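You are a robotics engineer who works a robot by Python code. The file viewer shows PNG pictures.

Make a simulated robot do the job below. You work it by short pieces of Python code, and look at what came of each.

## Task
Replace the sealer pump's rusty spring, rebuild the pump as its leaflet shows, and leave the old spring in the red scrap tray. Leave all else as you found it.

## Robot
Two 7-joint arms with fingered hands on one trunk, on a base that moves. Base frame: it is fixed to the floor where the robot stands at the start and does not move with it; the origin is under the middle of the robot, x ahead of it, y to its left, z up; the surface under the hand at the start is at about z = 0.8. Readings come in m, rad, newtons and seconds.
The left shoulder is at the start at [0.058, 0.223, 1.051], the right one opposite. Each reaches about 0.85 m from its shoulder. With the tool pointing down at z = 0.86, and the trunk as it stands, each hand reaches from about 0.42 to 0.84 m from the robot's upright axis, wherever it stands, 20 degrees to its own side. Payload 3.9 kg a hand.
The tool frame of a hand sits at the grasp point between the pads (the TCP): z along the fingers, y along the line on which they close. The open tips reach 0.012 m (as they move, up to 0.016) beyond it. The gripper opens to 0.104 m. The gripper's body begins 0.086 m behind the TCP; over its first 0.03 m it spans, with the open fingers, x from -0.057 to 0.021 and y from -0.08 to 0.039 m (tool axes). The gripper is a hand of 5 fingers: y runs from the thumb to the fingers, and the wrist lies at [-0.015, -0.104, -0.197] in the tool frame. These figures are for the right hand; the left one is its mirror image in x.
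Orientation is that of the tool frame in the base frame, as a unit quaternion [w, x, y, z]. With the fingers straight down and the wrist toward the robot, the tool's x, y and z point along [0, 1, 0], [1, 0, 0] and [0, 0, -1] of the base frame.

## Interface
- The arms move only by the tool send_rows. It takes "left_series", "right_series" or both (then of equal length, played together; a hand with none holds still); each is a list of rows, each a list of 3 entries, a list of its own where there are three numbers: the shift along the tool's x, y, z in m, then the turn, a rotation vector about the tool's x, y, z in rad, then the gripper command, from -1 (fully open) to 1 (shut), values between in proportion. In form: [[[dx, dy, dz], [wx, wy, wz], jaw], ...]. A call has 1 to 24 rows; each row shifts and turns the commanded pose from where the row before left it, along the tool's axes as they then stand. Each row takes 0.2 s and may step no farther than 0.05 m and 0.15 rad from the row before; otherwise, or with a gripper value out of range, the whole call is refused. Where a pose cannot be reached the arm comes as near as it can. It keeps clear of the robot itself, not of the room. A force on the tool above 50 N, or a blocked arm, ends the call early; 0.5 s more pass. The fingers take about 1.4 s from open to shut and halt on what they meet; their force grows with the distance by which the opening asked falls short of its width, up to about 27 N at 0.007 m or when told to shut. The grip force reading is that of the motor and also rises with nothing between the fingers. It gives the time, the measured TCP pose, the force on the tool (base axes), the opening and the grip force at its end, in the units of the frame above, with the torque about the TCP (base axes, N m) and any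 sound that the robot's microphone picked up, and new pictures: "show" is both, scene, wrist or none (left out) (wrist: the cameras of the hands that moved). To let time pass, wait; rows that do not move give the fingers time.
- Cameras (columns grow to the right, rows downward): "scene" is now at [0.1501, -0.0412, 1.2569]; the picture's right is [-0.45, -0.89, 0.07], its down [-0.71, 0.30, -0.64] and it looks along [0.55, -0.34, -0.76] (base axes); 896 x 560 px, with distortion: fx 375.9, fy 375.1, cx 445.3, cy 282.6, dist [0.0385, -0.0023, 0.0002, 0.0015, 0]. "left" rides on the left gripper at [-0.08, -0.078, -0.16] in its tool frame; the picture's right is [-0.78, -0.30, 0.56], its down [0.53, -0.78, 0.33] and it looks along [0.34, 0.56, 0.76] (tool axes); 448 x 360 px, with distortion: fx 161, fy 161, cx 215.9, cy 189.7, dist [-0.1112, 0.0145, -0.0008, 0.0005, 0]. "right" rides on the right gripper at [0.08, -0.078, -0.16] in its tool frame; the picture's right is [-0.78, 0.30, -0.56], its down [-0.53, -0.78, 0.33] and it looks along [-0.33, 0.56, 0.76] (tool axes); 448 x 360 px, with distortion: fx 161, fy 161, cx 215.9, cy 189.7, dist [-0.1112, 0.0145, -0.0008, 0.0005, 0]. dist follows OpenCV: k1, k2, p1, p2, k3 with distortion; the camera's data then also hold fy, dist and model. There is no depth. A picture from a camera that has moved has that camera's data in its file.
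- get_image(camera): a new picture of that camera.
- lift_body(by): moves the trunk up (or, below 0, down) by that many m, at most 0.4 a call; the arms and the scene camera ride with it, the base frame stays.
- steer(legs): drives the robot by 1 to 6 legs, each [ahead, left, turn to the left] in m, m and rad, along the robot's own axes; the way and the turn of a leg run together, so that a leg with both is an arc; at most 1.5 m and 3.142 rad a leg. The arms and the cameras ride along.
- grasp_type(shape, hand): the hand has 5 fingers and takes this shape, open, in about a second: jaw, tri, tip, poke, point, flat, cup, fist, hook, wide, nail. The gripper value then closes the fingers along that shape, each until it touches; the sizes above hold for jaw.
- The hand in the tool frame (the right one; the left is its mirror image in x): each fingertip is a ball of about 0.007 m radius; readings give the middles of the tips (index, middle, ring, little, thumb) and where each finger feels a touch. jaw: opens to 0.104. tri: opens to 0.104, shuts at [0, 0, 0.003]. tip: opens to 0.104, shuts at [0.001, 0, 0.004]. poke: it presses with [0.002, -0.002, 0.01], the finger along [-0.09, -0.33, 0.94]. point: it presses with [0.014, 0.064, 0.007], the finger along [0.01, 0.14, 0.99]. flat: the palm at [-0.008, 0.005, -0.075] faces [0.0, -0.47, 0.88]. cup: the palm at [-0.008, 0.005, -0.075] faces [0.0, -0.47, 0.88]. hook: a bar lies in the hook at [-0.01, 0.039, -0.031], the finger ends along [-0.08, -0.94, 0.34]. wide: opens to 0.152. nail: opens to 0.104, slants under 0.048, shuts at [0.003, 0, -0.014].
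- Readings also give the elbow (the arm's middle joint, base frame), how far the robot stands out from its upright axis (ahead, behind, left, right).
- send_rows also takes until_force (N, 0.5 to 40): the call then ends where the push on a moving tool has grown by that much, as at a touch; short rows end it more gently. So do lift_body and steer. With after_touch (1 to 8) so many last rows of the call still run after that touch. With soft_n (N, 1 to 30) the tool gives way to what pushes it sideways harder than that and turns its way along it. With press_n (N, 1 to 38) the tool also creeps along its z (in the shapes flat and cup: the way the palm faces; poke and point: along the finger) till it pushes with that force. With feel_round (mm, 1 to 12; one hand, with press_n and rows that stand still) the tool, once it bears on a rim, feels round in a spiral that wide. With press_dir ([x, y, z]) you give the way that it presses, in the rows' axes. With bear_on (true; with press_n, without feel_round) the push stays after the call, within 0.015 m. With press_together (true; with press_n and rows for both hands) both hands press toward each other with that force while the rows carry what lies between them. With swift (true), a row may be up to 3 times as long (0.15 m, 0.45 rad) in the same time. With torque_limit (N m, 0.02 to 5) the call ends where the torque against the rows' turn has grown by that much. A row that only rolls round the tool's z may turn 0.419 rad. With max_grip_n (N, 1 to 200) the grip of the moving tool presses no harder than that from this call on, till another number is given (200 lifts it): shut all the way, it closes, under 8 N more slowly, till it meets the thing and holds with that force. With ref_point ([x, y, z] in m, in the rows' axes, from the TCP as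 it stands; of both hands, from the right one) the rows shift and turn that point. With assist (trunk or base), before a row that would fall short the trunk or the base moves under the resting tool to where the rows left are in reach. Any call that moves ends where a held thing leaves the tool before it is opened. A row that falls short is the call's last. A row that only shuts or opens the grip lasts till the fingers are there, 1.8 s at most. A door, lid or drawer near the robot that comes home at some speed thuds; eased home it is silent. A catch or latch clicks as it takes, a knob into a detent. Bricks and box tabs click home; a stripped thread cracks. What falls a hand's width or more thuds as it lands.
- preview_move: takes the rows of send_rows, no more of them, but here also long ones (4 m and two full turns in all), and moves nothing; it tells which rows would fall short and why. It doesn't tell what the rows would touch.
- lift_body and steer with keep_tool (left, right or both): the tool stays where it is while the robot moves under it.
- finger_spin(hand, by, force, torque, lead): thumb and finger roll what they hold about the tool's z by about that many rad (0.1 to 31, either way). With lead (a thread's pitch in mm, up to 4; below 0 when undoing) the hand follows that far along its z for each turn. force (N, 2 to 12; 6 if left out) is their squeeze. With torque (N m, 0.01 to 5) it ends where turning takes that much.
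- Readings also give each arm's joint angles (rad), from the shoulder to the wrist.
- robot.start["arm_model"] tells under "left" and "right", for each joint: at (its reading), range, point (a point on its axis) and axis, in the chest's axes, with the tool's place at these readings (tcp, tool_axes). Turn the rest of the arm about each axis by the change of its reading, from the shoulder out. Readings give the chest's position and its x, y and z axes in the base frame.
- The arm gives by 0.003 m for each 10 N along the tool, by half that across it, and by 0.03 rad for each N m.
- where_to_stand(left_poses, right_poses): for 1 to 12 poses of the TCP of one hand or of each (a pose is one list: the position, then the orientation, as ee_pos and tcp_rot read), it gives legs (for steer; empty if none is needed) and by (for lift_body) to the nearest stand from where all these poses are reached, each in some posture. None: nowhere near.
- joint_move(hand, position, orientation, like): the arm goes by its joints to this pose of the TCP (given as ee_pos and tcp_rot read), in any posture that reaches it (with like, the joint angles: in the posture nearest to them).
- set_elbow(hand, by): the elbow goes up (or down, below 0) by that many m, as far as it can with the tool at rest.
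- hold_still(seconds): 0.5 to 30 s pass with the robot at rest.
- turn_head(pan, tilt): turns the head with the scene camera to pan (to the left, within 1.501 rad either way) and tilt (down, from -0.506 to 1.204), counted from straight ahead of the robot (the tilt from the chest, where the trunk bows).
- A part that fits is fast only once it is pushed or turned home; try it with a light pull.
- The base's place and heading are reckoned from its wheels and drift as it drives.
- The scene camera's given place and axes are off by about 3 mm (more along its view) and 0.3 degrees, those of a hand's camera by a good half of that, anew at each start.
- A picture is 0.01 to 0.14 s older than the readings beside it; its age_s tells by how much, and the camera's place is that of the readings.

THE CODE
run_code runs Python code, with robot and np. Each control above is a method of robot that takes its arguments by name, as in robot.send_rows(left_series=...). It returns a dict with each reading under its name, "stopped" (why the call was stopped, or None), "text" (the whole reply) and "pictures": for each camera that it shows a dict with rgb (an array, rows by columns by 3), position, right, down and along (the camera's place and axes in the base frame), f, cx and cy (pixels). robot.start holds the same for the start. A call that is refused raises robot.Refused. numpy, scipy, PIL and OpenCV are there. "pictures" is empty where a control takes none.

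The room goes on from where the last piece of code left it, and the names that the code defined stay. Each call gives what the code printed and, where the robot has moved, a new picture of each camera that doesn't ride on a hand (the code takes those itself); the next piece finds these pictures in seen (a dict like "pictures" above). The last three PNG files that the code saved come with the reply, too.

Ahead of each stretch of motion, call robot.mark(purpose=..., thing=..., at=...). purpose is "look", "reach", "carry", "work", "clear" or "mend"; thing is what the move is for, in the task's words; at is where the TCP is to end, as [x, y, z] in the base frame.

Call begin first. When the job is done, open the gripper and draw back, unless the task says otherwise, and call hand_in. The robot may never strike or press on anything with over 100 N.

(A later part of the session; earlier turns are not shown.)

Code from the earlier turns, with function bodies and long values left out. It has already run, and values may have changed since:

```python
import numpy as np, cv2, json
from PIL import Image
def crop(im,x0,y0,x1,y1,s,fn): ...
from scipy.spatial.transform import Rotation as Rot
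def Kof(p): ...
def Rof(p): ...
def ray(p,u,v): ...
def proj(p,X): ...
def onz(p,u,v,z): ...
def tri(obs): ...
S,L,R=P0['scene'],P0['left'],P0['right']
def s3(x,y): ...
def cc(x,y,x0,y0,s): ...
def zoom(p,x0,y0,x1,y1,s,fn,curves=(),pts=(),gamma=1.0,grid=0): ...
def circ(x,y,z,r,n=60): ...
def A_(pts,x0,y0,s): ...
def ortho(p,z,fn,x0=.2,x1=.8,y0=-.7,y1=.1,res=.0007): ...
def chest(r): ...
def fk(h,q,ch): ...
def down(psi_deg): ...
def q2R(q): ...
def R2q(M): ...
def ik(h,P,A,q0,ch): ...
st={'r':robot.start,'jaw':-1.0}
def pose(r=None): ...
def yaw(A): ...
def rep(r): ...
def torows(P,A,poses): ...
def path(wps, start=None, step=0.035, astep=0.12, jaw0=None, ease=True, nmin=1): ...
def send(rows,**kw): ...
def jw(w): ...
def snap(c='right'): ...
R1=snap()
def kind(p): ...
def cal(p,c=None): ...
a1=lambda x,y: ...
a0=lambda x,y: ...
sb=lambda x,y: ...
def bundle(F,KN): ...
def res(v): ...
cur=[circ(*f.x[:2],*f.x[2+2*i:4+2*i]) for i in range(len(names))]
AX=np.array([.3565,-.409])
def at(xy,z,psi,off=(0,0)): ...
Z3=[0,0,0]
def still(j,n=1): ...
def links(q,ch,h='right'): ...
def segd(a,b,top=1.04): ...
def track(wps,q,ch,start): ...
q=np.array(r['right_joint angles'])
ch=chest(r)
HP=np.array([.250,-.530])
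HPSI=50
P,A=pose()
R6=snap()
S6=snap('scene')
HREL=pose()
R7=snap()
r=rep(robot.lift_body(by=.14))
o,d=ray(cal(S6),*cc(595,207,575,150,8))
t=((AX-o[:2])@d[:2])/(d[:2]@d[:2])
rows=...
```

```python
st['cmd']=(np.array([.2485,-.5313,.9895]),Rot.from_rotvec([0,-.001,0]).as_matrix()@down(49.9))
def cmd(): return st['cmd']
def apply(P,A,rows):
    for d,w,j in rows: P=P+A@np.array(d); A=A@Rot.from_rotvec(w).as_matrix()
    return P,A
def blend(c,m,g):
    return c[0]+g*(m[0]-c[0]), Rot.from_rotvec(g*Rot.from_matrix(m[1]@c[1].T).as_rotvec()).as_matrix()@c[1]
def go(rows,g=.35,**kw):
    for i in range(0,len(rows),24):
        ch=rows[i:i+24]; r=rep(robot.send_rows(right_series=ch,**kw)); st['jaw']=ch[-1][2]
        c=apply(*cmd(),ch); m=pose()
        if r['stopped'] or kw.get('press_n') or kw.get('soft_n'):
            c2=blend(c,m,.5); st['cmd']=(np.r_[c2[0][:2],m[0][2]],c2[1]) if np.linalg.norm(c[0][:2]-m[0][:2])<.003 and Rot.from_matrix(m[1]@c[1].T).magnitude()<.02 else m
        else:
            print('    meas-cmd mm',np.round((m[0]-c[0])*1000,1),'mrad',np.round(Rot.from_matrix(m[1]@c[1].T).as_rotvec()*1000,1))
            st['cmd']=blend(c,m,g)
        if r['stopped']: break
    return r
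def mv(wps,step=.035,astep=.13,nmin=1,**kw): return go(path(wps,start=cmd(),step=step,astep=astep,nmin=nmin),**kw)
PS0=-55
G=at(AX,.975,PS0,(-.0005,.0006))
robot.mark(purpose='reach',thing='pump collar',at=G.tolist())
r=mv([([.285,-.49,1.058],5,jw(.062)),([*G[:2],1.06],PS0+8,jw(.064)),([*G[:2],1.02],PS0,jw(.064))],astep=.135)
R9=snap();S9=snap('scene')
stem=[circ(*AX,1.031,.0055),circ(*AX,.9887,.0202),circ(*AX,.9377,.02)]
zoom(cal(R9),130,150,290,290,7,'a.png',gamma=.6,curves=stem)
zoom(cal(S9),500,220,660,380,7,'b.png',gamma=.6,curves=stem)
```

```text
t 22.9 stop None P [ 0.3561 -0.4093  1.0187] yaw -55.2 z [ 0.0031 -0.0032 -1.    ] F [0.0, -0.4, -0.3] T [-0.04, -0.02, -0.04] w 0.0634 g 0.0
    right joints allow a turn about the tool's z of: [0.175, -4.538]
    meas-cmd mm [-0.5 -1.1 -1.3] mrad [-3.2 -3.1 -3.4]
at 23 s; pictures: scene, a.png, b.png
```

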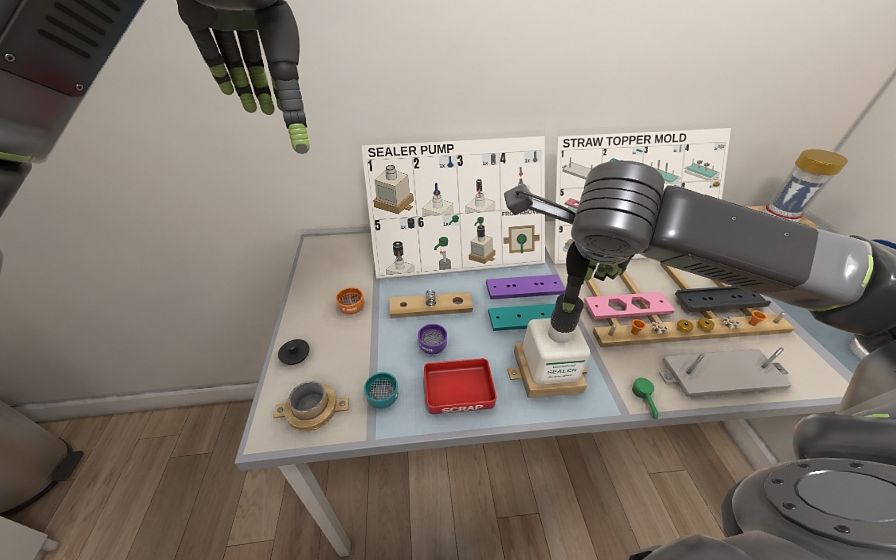

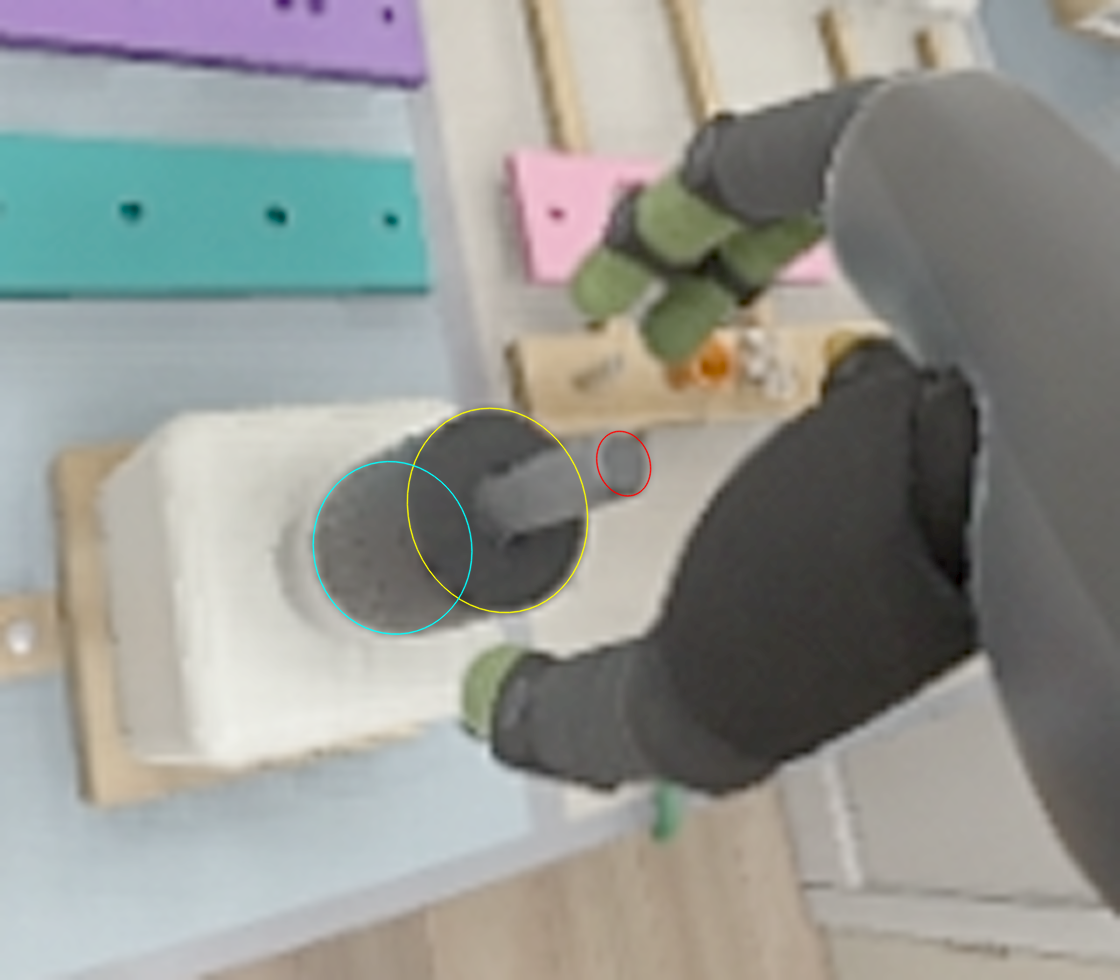

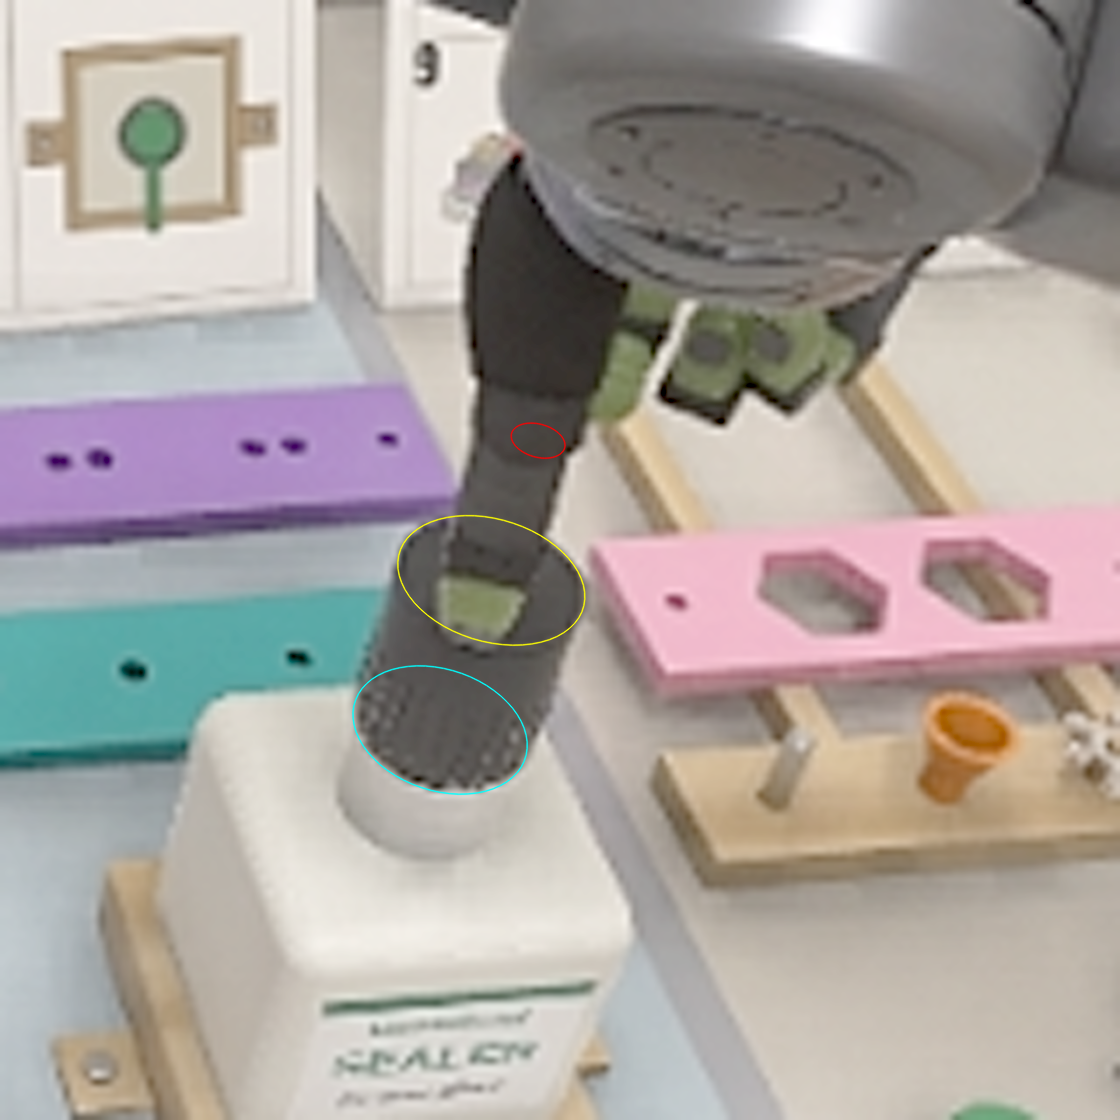

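```python
G=at(AX,.978,PS0,(-.0005,.0006))
r=mv([(G,PS0,jw(.058))],step=.015)
r=go(still(1.0)+still(1.0,2),g=0); print(r['right_fingertips'])
CG=pose(); R10=snap()
def screw(deg,pitch,j=1.0,per=.25,off=(-.0005,.0006)):
    # turn about the part's axis (offset from the TCP); deg>0: counter-clockwise from above, rising by the pitch
    n=max(1,int(np.ceil(abs(np.radians(deg))/per))); a=np.radians(deg)/n
    o=np.array([off[0],off[1],0]); Rz=Rot.from_rotvec([0,0,-a]).as_matrix(); d=o-Rz@o+[0,0,-pitch*a/2/np.pi]
    return [[d.tolist(),[0,0,-a],float(j)] for _ in range(n)]
robot.mark(purpose='work',thing='pump collar',at=G.tolist())
print(robot.preview_move(right_series=screw(210,.003))['text'])
r=go(screw(30,.003,per=.12),g=0,torque_limit=1.2)
R11=snap()
a=zoom(cal(R10),150,160,270,280,5,None,gamma=.5);b=zoom(cal(R11),150,160,270,280,5,None,gamma=.5)
Image.fromarray(np.hstack([a,b])).save('a.png')
```

```text
t 24.0 stop None P [ 0.3571 -0.4074  0.9782] yaw -55.1 z [ 0.0012 -0.0038 -1.    ] F [0.5, 0.8, -0.2] T [0.0, -0.01, 0.01] w 0.0581 g 0.1
    right joints allow a turn about the tool's z of: [0.175, -4.538]
    meas-cmd mm [0.5 0.8 0.2] mrad [-3.8 -1.2 -1.5]
t 26.1 stop None P [ 0.357  -0.4073  0.9781] yaw -55.1 z [ 0.0012 -0.0038 -1.    ] F [1.0, -0.1, 0.1] T [-0.04, 0.03, -0.01] w 0.0287 g 27.0
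    right_mean force: [0.01, -0.41, 0.1]
    right_touch: [[0.0075, 0.0183, 0.004], [-0.0072, 0.0197, 0.0039], -, -, [-0.0006, -0.0198, 0.0029]]
    right joints allow a turn about the tool's z of: [0.175, -4.538]
    meas-cmd mm [0.2 0.6 0. ] mrad [-2.5 -0.8 -1. ]
[[0.0085, 0.0218, 0.0044], [-0.0093, 0.0235, 0.0042], [-0.0248, -0.007, -0.0635], [-0.0355, -0.0082, -0.069], [-0.0001, -0.0246, 0.004]]
every row is in reach
right fingertips at the last pose, as now bent (base frame): [[0.334, -0.409, 0.976], [0.341, -0.392, 0.976], [0.375, -0.39, 1.043], [0.38, -0.381, 1.049], [0.38, -0.421, 0.977]]
t 27.7 stop None P [ 0.3568 -0.4064  0.9783] yaw -24.9 z [-0.0038  0.0023 -1.    ] F [-0.1, 3.1, -0.1] T [0.01, -0.08, -0.08] w 0.0265 g 27.5
    right_touch: [[0.0085, 0.018, 0.004], [-0.008, 0.0193, 0.0042], -, -, [-0.0016, -0.0197, 0.0028]]
    right joints allow a turn about the tool's z of: [0.698, -4.014]
    meas-cmd mm [ 0.4  1.6 -0. ] mrad [3.6 4.3 2.1]
at 28 s; pictures: scene, a.png
```

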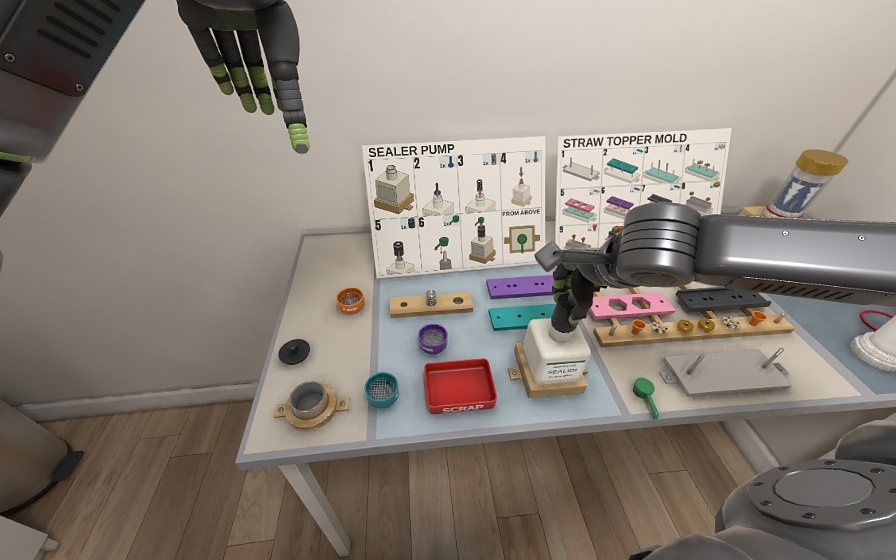

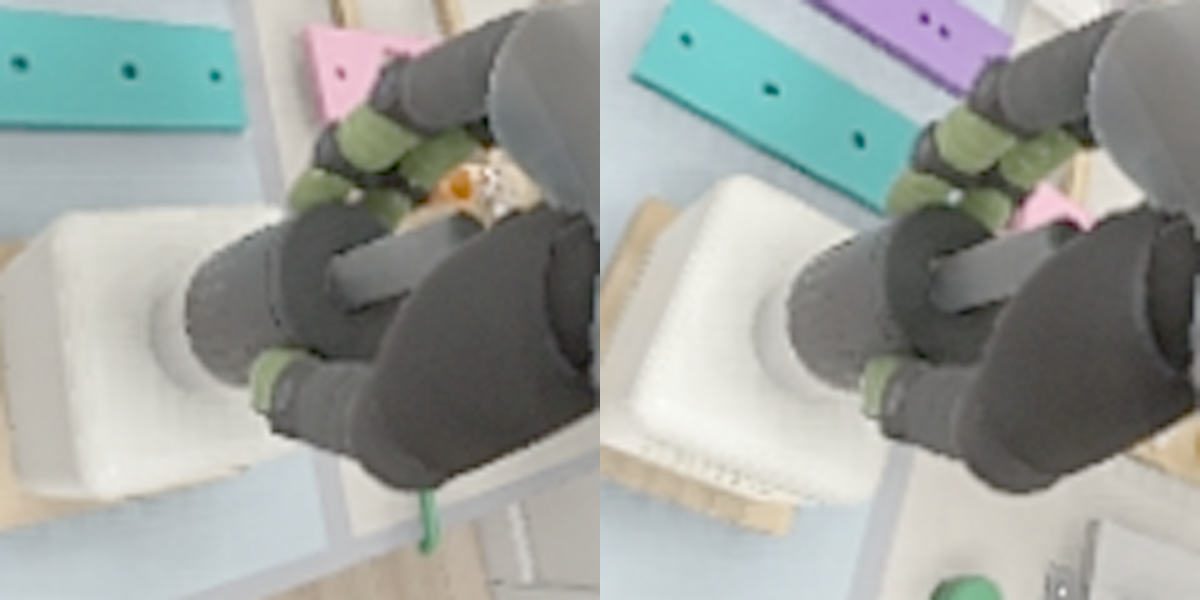

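```python
r=go(screw(90,.003),g=0,torque_limit=1.0); print(r['right_elbow'])
Sx=snap('scene')
if not r['stopped']:
    r=go(screw(90,.003),g=0,torque_limit=1.0); print(r['right_elbow'],r['right_joint angles'])
R12=snap();S12=snap('scene')
a=zoom(cal(R12),150,160,270,280,6,None,gamma=.5);b=zoom(cal(Sx),510,250,630,370,6,None,gamma=.5,curves=stem)
Image.fromarray(np.hstack([a,b])).save('a.png')
```

```text
t 29.5 stop None P [ 0.3566 -0.4089  0.979 ] yaw 64.7 z [ 0.0048  0.003  -1.    ] F [-1.2, 2.1, 1.5] T [0.07, 0.0, -0.04] w 0.0275 g 27.3
    right_touch: [[0.0082, 0.019, 0.0036], [-0.0077, 0.0185, 0.0035], -, -, [0.0005, -0.0203, 0.0032]]
    right joints allow a turn about the tool's z of: [0.873, -2.443]
    meas-cmd mm [ 0.6  0.1 -0.1] mrad [ 4.4 -4.4 -4.6]
[0.0262, -0.5502, 1.2065]
t 31.4 stop None P [ 0.3583 -0.4092  0.9798] yaw 154.9 z [-0.0032  0.0051 -1.    ] F [-2.0, 2.6, -0.3] T [0.02, 0.06, -0.03] w 0.0281 g 26.9
    right_touch: [[0.0083, 0.0193, 0.0044], [-0.0084, 0.0185, 0.0043], -, -, [0.0007, -0.0192, 0.0026]]
    right joints allow a turn about the tool's z of: [4.887, -0.873]
    meas-cmd mm [ 1.3  0.2 -0. ] mrad [ 6.4  3.6 -0.6]
[0.167, -0.5152, 1.184] [1.489, 1.162, -1.485, 1.487, 2.011, -2.009, -2.276]
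at 31 s; pictures: scene, a.png
```

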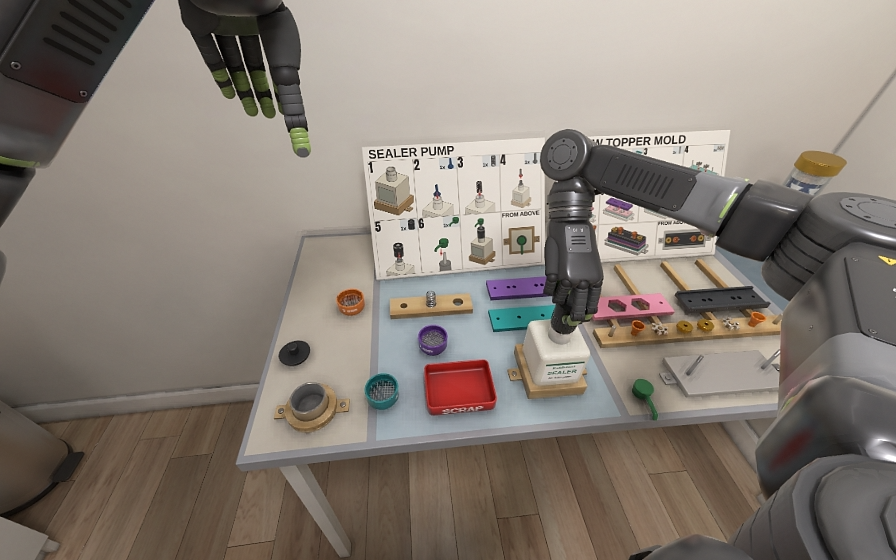

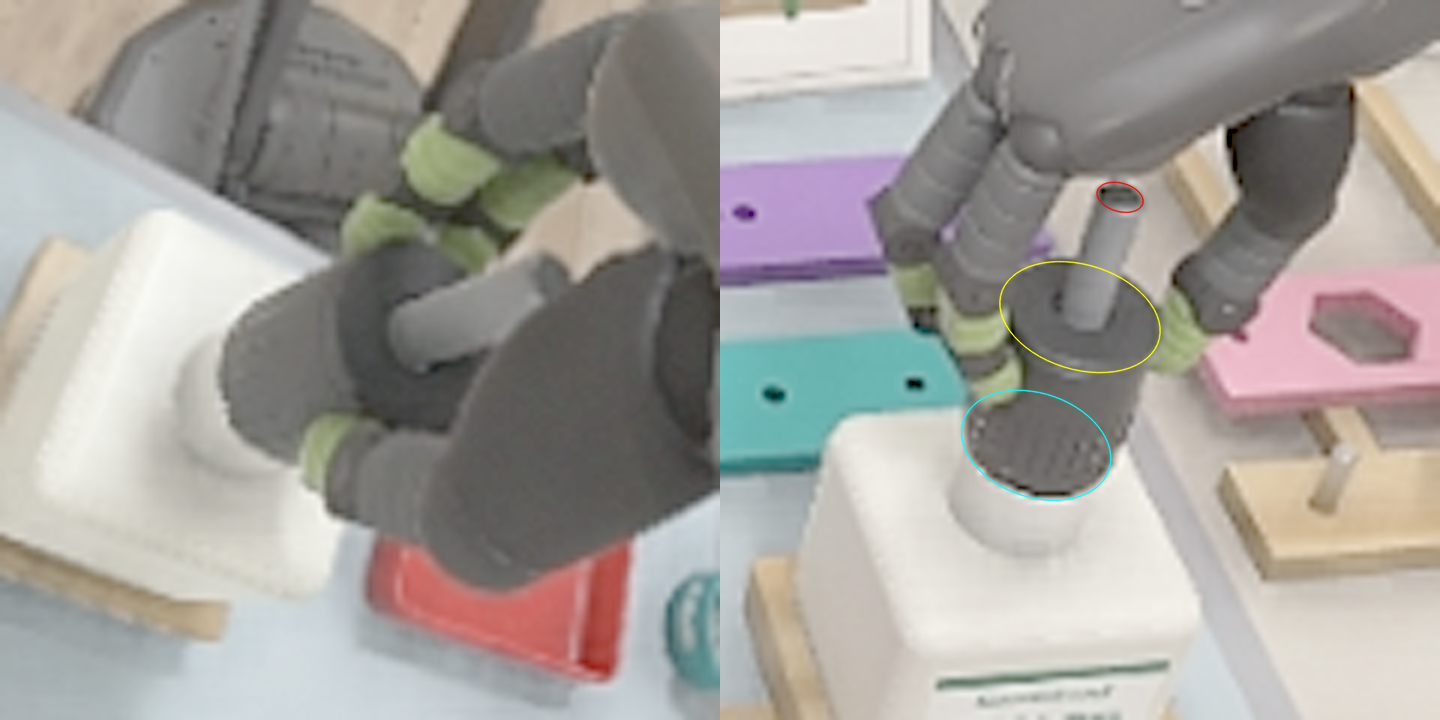

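```python
AX=np.array([.3563,-.4085]); OFF=(-.0005,.0006)
def roll(deg,j,per=.34):
    n=int(np.ceil(abs(np.radians(deg))/per)); return [[Z3,[0,0,-np.radians(deg)/n],float(j)] for _ in range(n)]
def regrip(psi,z,wopen=.058,off=OFF):
    rows=still(jw(wopen))+roll(psi-(yaw(cmd()[1]) if yaw(cmd()[1])>-120 else yaw(cmd()[1])+360),jw(wopen))
    c=apply(*cmd(),rows); rows+=torows(*c,[(at(AX,z,psi,off),down(psi),jw(wopen-.004))])
    return go(rows,g=.25)
robot.mark(purpose='work',thing='pump collar',at=[*AX,.982])
r=regrip(-55,.980)
R13=snap()
r=go(still(1.0),g=0)
rows=screw(105,.003); rows[0][0][2]-=.0006; rows[1][0][2]-=.0006
r=go(rows,g=0,torque_limit=1.0)
if not r['stopped']: r=go(screw(105,.003),g=0,torque_limit=1.0)
R14=snap()
a=zoom(cal(R13),150,160,270,280,6,None,gamma=.5);b=zoom(cal(R14),150,160,270,280,6,None,gamma=.5)
Image.fromarray(np.hstack([a,b])).save('a.png')
```

```text
t 35.7 stop None P [ 0.3563 -0.4083  0.9813] yaw -55.2 z [ 0.  0. -1.] F [0.0, 0.2, -0.1] T [-0.02, 0.02, -0.01] w 0.0532 g 0.1
    right joints allow a turn about the tool's z of: [1.222, -4.538]
    meas-cmd mm [-0.1 -0.6  1.3] mrad [ 0.   0.  -3.4]
t 37.0 stop None P [ 0.3565 -0.4079  0.981 ] yaw -55.0 z [-0.0038 -0.0012 -1.    ] F [-0.4, 0.5, -0.4] T [0.0, 0.0, 0.0] w 0.035 g 19.4
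    right_mean force: [0.33, -0.07, -0.03]
    right_touch: [[0.0067, 0.0201, 0.0042], [-0.0077, 0.0186, 0.0032], -, -, [0.0009, -0.0196, 0.0034]]
    right joints allow a turn about the tool's z of: [1.222, -4.538]
    meas-cmd mm [ 0.2 -0.   0.7] mrad [-1.2  3.8  1.2]
t 39.1 stop None P [ 0.3576 -0.4102  0.9822] yaw 50.4 z [-0.0056  0.002  -1.    ] F [2.3, 0.7, -2.2] T [0.0, 0.0, -0.03] w 0.0302 g 27.4
    right_touch: [[0.0072, 0.02, 0.0037], [-0.0079, 0.019, 0.003], -, -, [0.0008, -0.0201, 0.0035]]
    right joints allow a turn about the tool's z of: [3.142, -2.618]
    meas-cmd mm [ 2.1 -1.4 -0.2] mrad [2.1 5.6 7.4]
t 41.2 stop None P [ 0.3574 -0.4085  0.9824] yaw 155.3 z [-0.0088  0.0063 -0.9999] F [-0.4, 3.4, -1.8] T [0.0, -0.01, -0.03] w 0.0299 g 26.9
    right_touch: [[0.0069, 0.0197, 0.0038], [-0.0082, 0.0194, 0.0034], -, -, [-0.0015, -0.0203, 0.004]]
    right joints allow a turn about the tool's z of: [4.887, -0.873]
    meas-cmd mm [ 0.8  0.9 -0.9] mrad [6.3 8.7 6.9]
at 41 s; pictures: scene, a.png
```

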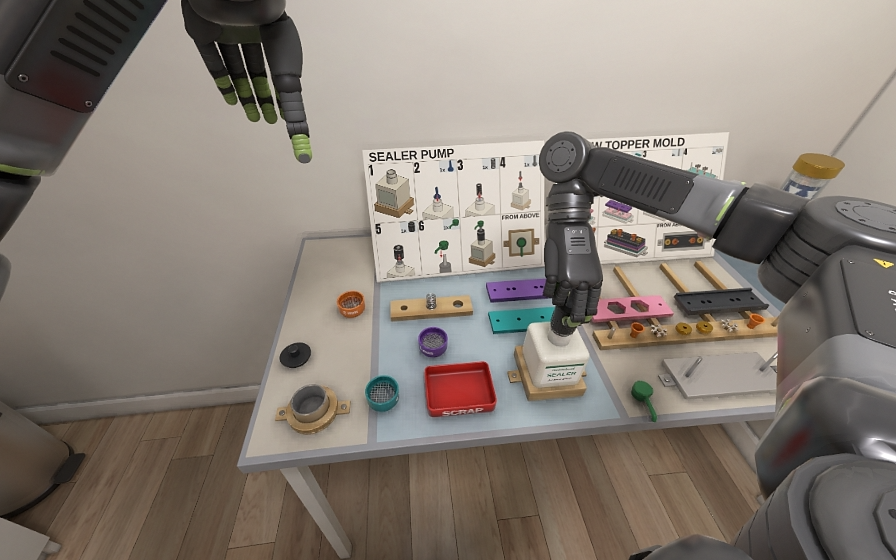

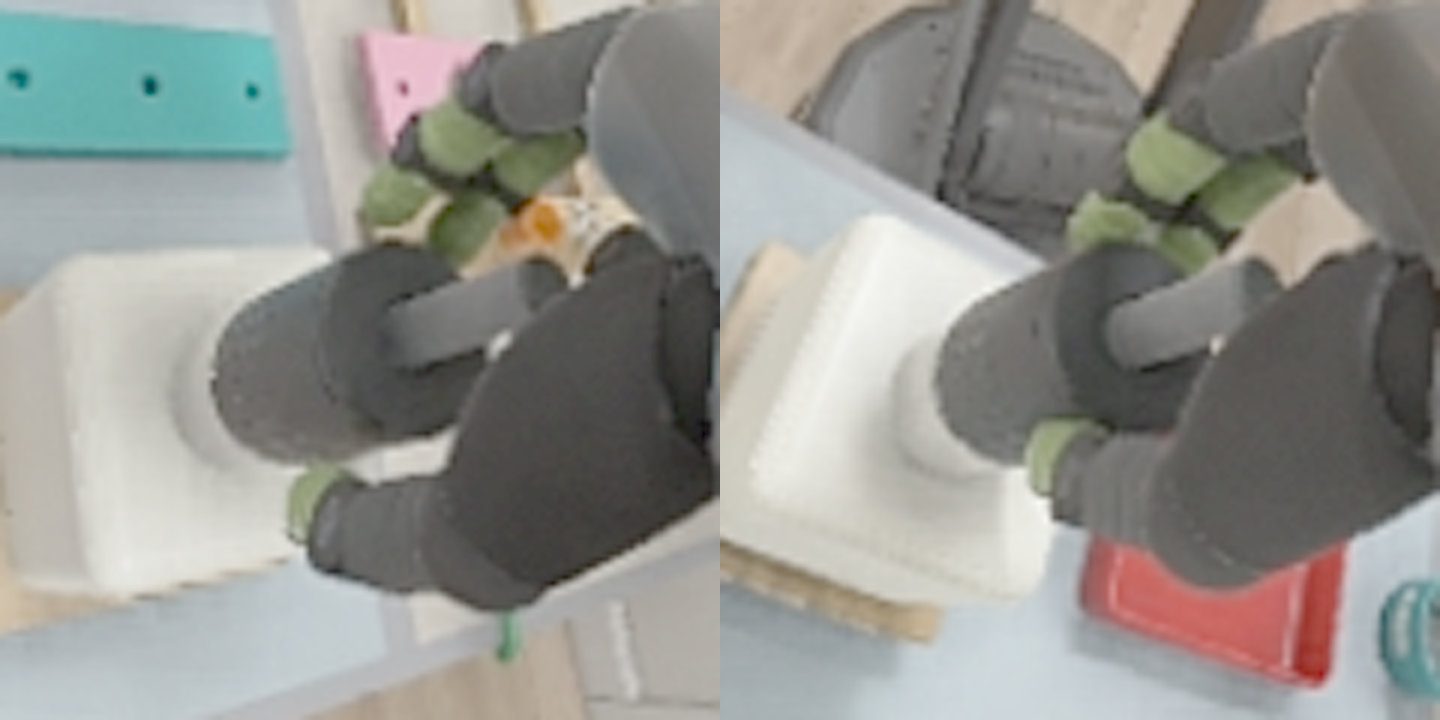

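```python
TURNED=420
def stroke(z):
    global TURNED
    r=regrip(-55,z); r=go(still(1.0),g=0)
    for i in range(2):
        rows=screw(105,.003)
        if i==0: rows[0][0][2]-=.001; rows[1][0][2]-=.001
        r=go(rows,g=0,torque_limit=1.0); TURNED+=105
        if r['stopped'] or r['right_wrist_force'][2]>-1.2: break
    return r
r=stroke(.9815); print(TURNED)
R15=snap();S15=snap('scene')
a=zoom(cal(R15),150,160,270,280,6,None,gamma=.5);b=zoom(cal(S15),510,250,630,370,6,None,gamma=.5,curves=stem)
Image.fromarray(np.hstack([a,b])).save('a.png')
```

```text
t 45.9 stop None P [ 0.3563 -0.4081  0.982 ] yaw -54.8 z [-0.0019 -0.0006 -1.    ] F [-1.0, 0.3, -1.4] T [-0.02, -0.05, 0.02] w 0.0531 g 0.0
    right joints allow a turn about the tool's z of: [1.222, -4.538]
    meas-cmd mm [-0.1 -0.4  0.5] mrad [-0.6  1.9  2.9]
t 48.2 stop None P [ 0.3567 -0.4076  0.9819] yaw -54.8 z [-0.0013 -0.0025 -1.    ] F [1.0, -1.3, -0.1] T [0.01, -0.01, -0.04] w 0.0295 g 26.6
    right_mean force: [0.38, -0.51, 0.07]
    right_touch: [[0.0084, 0.0187, 0.0033], [-0.0081, 0.0202, 0.002], -, -, [-0.0006, -0.0193, 0.0023]]
    right joints allow a turn about the tool's z of: [1.222, -4.538]
    meas-cmd mm [0.4 0.2 0.3] mrad [-2.4  0.8  2.2]
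t 50.4 stop None P [ 0.3561 -0.4079  0.9823] yaw 50.0 z [ 0.0038 -0.0014 -1.    ] F [2.2, -0.7, -3.5] T [-0.02, -0.03, -0.04] w 0.0292 g 27.0
    right_touch: [[0.0068, 0.0192, 0.0049], [-0.0073, 0.0208, 0.0043], -, -, [-0.0009, -0.02, 0.0035]]
    right joints allow a turn about the tool's z of: [3.142, -2.618]
    meas-cmd mm [ 0.6  0.8 -2.2] mrad [-1.2 -4.2 -0.5]
t 52.4 stop None P [ 0.3566 -0.4084  0.9837] yaw 155.1 z [-0.0032  0.0051 -1.    ] F [1.4, -2.1, -4.1] T [0.0, -0.02, -0.05] w 0.0291 g 27.2
    right_touch: [[0.0077, 0.0174, 0.004], [-0.0071, 0.0196, 0.0045], -, -, [-0.0001, -0.021, 0.0032]]
    right joints allow a turn about the tool's z of: [4.887, -0.873]
    meas-cmd mm [-0.   0.9 -1.7] mrad [5.2 2.7 0.9]
630
at 52 s; pictures: scene, a.png
```

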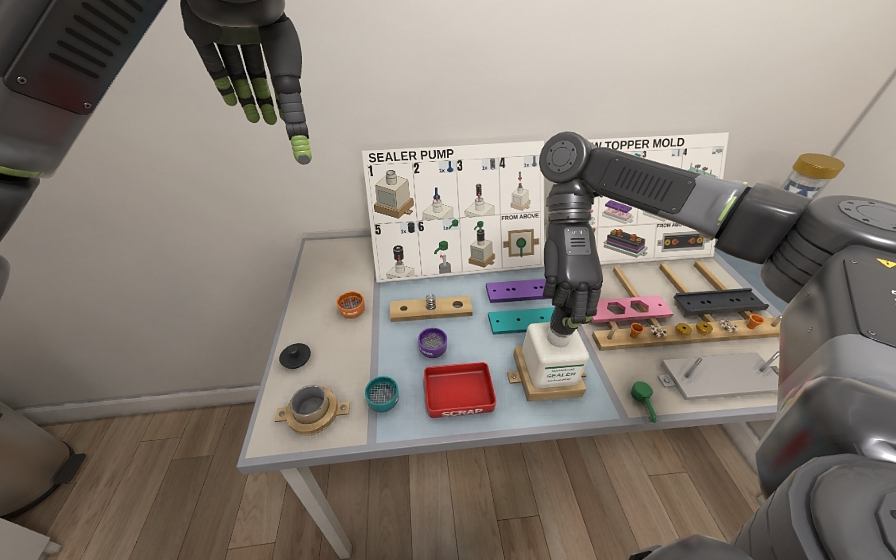

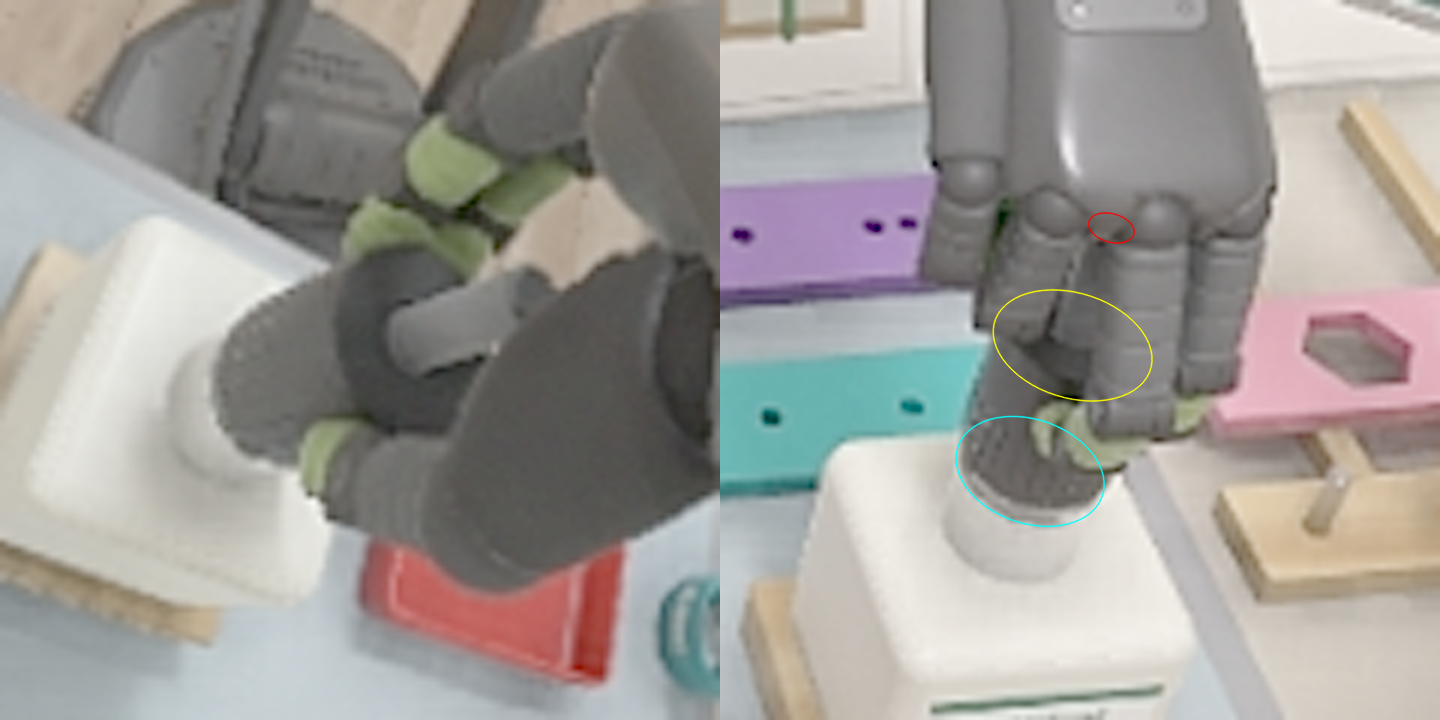

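```python
r=stroke(.983); print(TURNED)
R16=snap();S16=snap('scene')
a=zoom(cal(R16),150,160,270,280,6,None,gamma=.5);b=zoom(cal(S16),510,250,630,370,6,None,gamma=.5,curves=stem)
Image.fromarray(np.hstack([a,b])).save('a.png')
```

```text
t 57.0 stop None P [ 0.3542 -0.4079  0.9815] yaw -54.8 z [-0.0025  0.0013 -1.    ] F [1.1, -0.4, 0.5] T [0.0, -0.03, 0.01] w 0.0543 g 0.0
    right joints allow a turn about the tool's z of: [1.222, -4.538]
    meas-cmd mm [-2.2 -0.2 -1.5] mrad [1.3 2.5 2.9]
t 58.8 stop None P [ 0.3555 -0.4081  0.982 ] yaw -54.8 z [-0.0012  0.0038 -1.    ] F [0.5, -0.3, 0.7] T [-0.03, -0.05, -0.04] w 0.0307 g 27.4
    right_mean force: [0.36, -0.49, 0.2]
    right_touch: [[0.0079, 0.0198, 0.0032], [-0.0068, 0.0198, 0.004], -, -, [-0.0003, -0.0184, 0.0034]]
    right joints allow a turn about the tool's z of: [1.222, -4.538]
    meas-cmd mm [-0.3 -0.3 -0.6] mrad [3.5 0.6 2.2]
t 60.9 stop None P [ 0.3556 -0.4097  0.9848] yaw 50.2 z [-0.0031  0.0032 -1.    ] F [2.4, -3.2, -2.6] T [-0.05, 0.03, -0.05] w 0.0289 g 27.0
    right_touch: [[0.0077, 0.0186, 0.0037], [-0.0073, 0.0203, 0.0037], -, -, [-0.001, -0.0193, 0.0029]]
    right joints allow a turn about the tool's z of: [3.142, -2.618]
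    meas-cmd mm [ 0.6 -1.  -0.7] mrad [2.9 2.4 3.3]
t 63.1 stop None P [ 0.3565 -0.4079  0.984 ] yaw 155.3 z [ 0.0001  0.0072 -1.    ] F [2.6, -1.3, -2.6] T [-0.03, -0.06, -0.06] w 0.029 g 27.2
    right_touch: [[0.0072, 0.0192, 0.0041], [-0.0075, 0.0182, 0.0035], -, -, [0.0021, -0.0207, 0.0039]]
    right joints allow a turn about the tool's z of: [4.887, -0.873]
    meas-cmd mm [ 0.4  1.4 -2.4] mrad [ 6.9 -0.8  3.6]
840
at 63 s; pictures: scene, a.png
```

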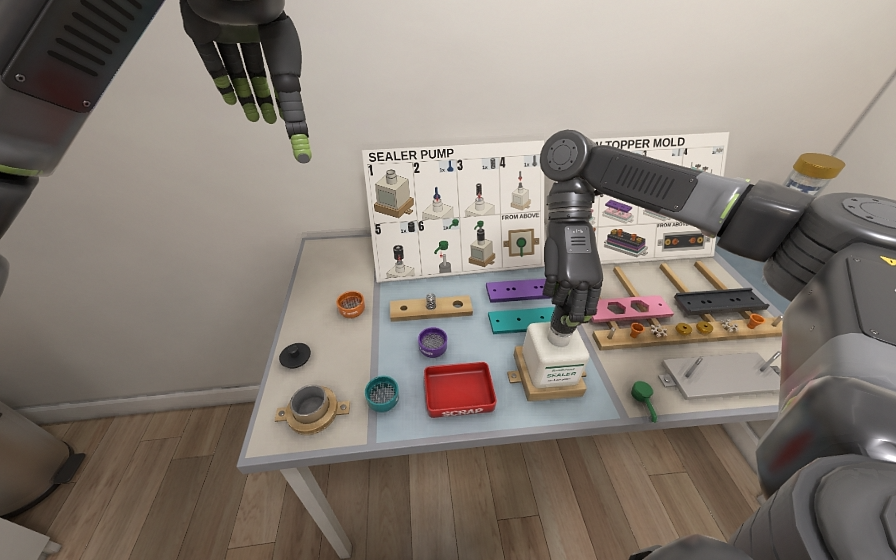

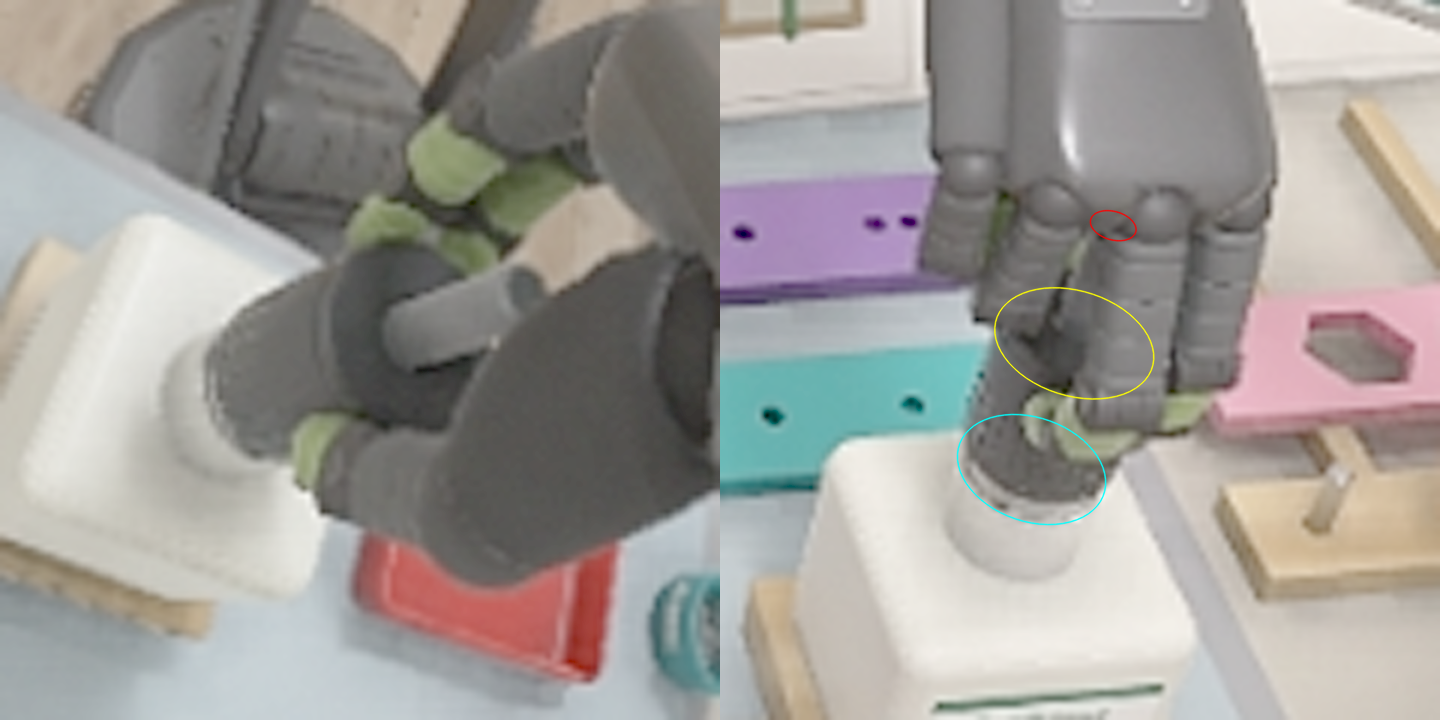

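```python
AX=np.array([.3566,-.4088])
r=stroke(.9845); print(TURNED)
R17=snap();S17=snap('scene')
a=zoom(cal(R17),150,160,270,280,6,None,gamma=.5);b=zoom(cal(S17),510,250,630,370,6,None,gamma=.5,curves=stem)
Image.fromarray(np.hstack([a,b])).save('a.png')
```

```text
t 67.7 stop None P [ 0.3562 -0.4074  0.9854] yaw -54.6 z [ 0.0019  0.0006 -1.    ] F [0.5, -0.4, 0.5] T [0.0, 0.02, -0.01] w 0.0526 g 0.1
    right joints allow a turn about the tool's z of: [1.222, -4.538]
    meas-cmd mm [-0.5  0.6  0.9] mrad [ 0.6 -1.9  6.7]
t 69.0 stop None P [ 0.357  -0.4082  0.9842] yaw -54.5 z [-0.0038 -0.0012 -1.    ] F [-0.3, -0.7, 0.6] T [0.03, 0.02, 0.04] w 0.0336 g 26.8
    right_mean force: [0.39, -0.35, -0.01]
    right_touch: [[0.0069, 0.0208, 0.0038], [-0.0079, 0.0199, 0.0041], -, -, [0.0005, -0.0184, 0.0026]]
    right joints allow a turn about the tool's z of: [1.222, -4.538]
    meas-cmd mm [ 0.5 -0.3 -0.5] mrad [-1.4  4.3  7.5]
t 71.2 stop None P [ 0.3569 -0.4088  0.9865] yaw 50.4 z [ 0.0014  0.0038 -1.    ] F [2.8, -3.2, -4.5] T [-0.03, 0.03, -0.02] w 0.0296 g 26.9
    right_touch: [[0.0078, 0.019, 0.0042], [-0.007, 0.0205, 0.004], -, -, [0.0002, -0.0187, 0.0029]]
    right joints allow a turn about the tool's z of: [3.142, -2.618]
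    meas-cmd mm [ 1.2 -0.  -1.1] mrad [ 3.6 -0.9  4.9]
t 73.3 stop None P [ 0.3573 -0.4082  0.9872] yaw 155.4 z [ 0.0046  0.0077 -1.    ] F [2.4, 0.2, -3.4] T [-0.06, -0.05, -0.03] w 0.0288 g 26.7
    right_touch: [[0.0078, 0.0193, 0.0042], [-0.0067, 0.0178, 0.0036], -, -, [0.0014, -0.0195, 0.0028]]
    right joints allow a turn about the tool's z of: [4.887, -0.873]
    meas-cmd mm [ 0.5  1.2 -1.3] mrad [ 7.5 -4.1  5.5]
1050
at 73 s; pictures: scene, a.png
```

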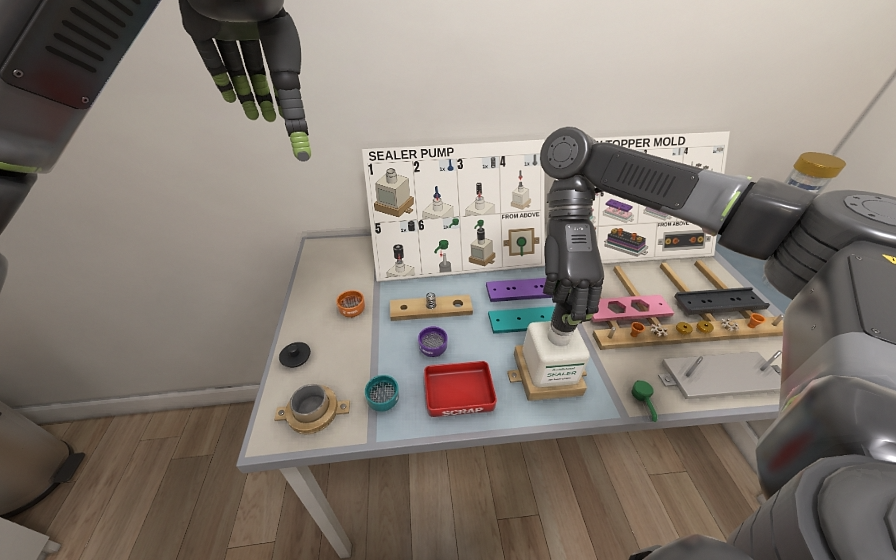

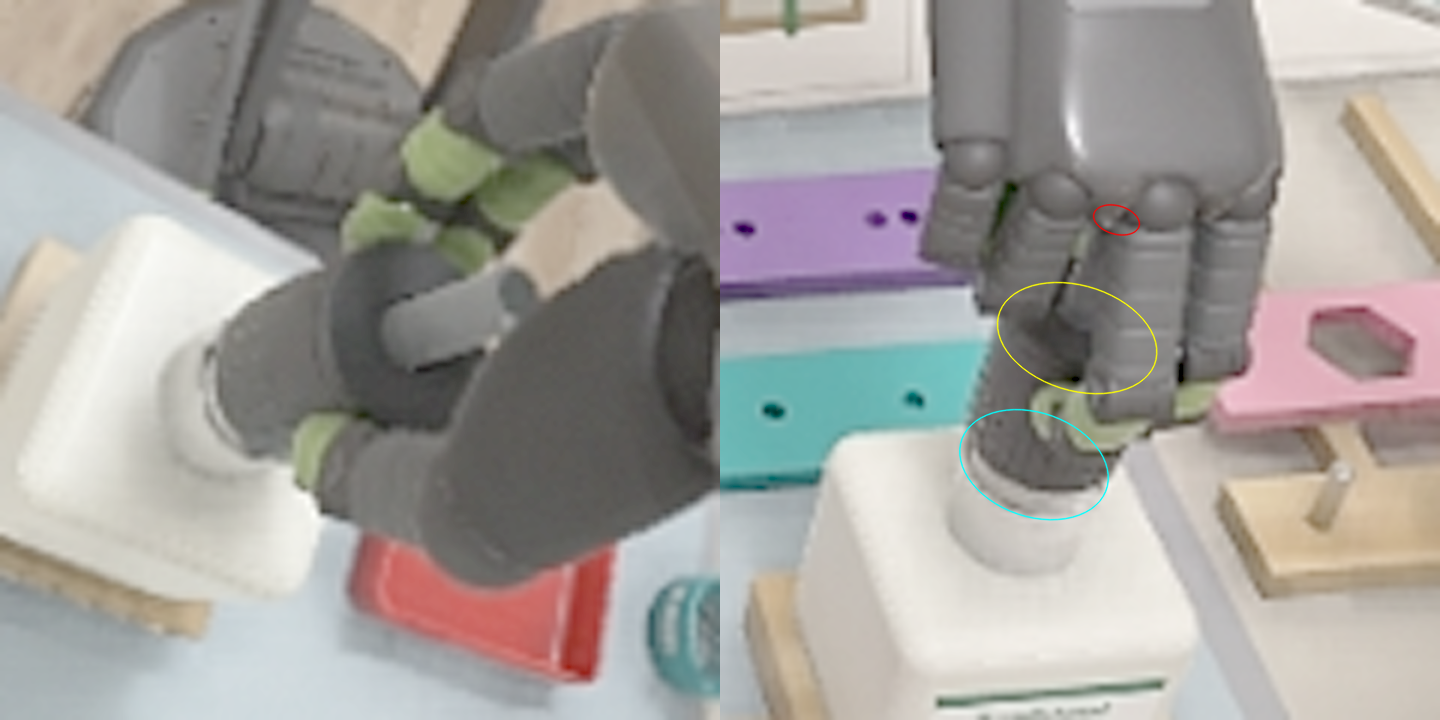

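```python
AX=np.array([.357,-.409])
def stroke(z):
    global TURNED
    r=regrip(-55,z); r=go(still(1.0),g=0)
    for i,dg in enumerate([105,105]):
        rows=screw(dg,.003)
        if i==0: rows[0][0][2]-=.0012; rows[1][0][2]-=.0012
        r=go(rows,g=0,torque_limit=1.0); TURNED+=dg
        if r['stopped'] or r['right_wrist_force'][2]>-1.5: break
    return r
r=stroke(.986); print(TURNED)
R18=snap();S18=snap('scene')
a=zoom(cal(R18),150,160,270,280,6,None,gamma=.5);b=zoom(cal(S18),510,250,630,370,6,None,gamma=.5,curves=stem)
Image.fromarray(np.hstack([a,b])).save('a.png')
```

```text
t 78.4 stop None P [ 0.356  -0.4066  0.9859] yaw -55.0 z [ 0.0063 -0.0001 -1.    ] F [0.0, -0.6, -0.7] T [0.02, 0.0, 0.01] w 0.0522 g 0.0
    right joints allow a turn about the tool's z of: [1.222, -4.538]
    meas-cmd mm [-1.1  1.6 -0.1] mrad [-0.1 -6.3  0.4]
t 80.2 stop None P [ 0.3566 -0.4073  0.9857] yaw -54.8 z [ 0.0006 -0.0019 -1.    ] F [2.2, 0.6, 0.4] T [0.03, 0.02, 0.06] w 0.0301 g 18.5
    right_mean force: [0.73, -0.41, 0.09]
    right_touch: [[0.0078, 0.0209, 0.0043], [-0.0083, 0.0202, 0.0037], -, -, [0.0, -0.0186, 0.0025]]
    right joints allow a turn about the tool's z of: [1.222, -4.538]
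    meas-cmd mm [-0.2  0.5 -0.3] mrad [-1.9  1.   2.8]
t 82.3 stop None P [ 0.3555 -0.4072  0.9891] yaw 50.4 z [-0.0017  0.007  -1.    ] F [0.0, -1.6, -0.9] T [-0.01, 0.03, -0.02] w 0.0293 g 19.1
    right_touch: [[0.007, 0.0189, 0.0041], [-0.0081, 0.0198, 0.0039], -, -, [-0.0009, -0.0191, 0.0024]]
    right joints allow a turn about the tool's z of: [3.142, -2.618]
    meas-cmd mm [-0.5  1.5 -0.1] mrad [7.  3.3 6.5]
1155
at 82 s; pictures: scene, a.png
```

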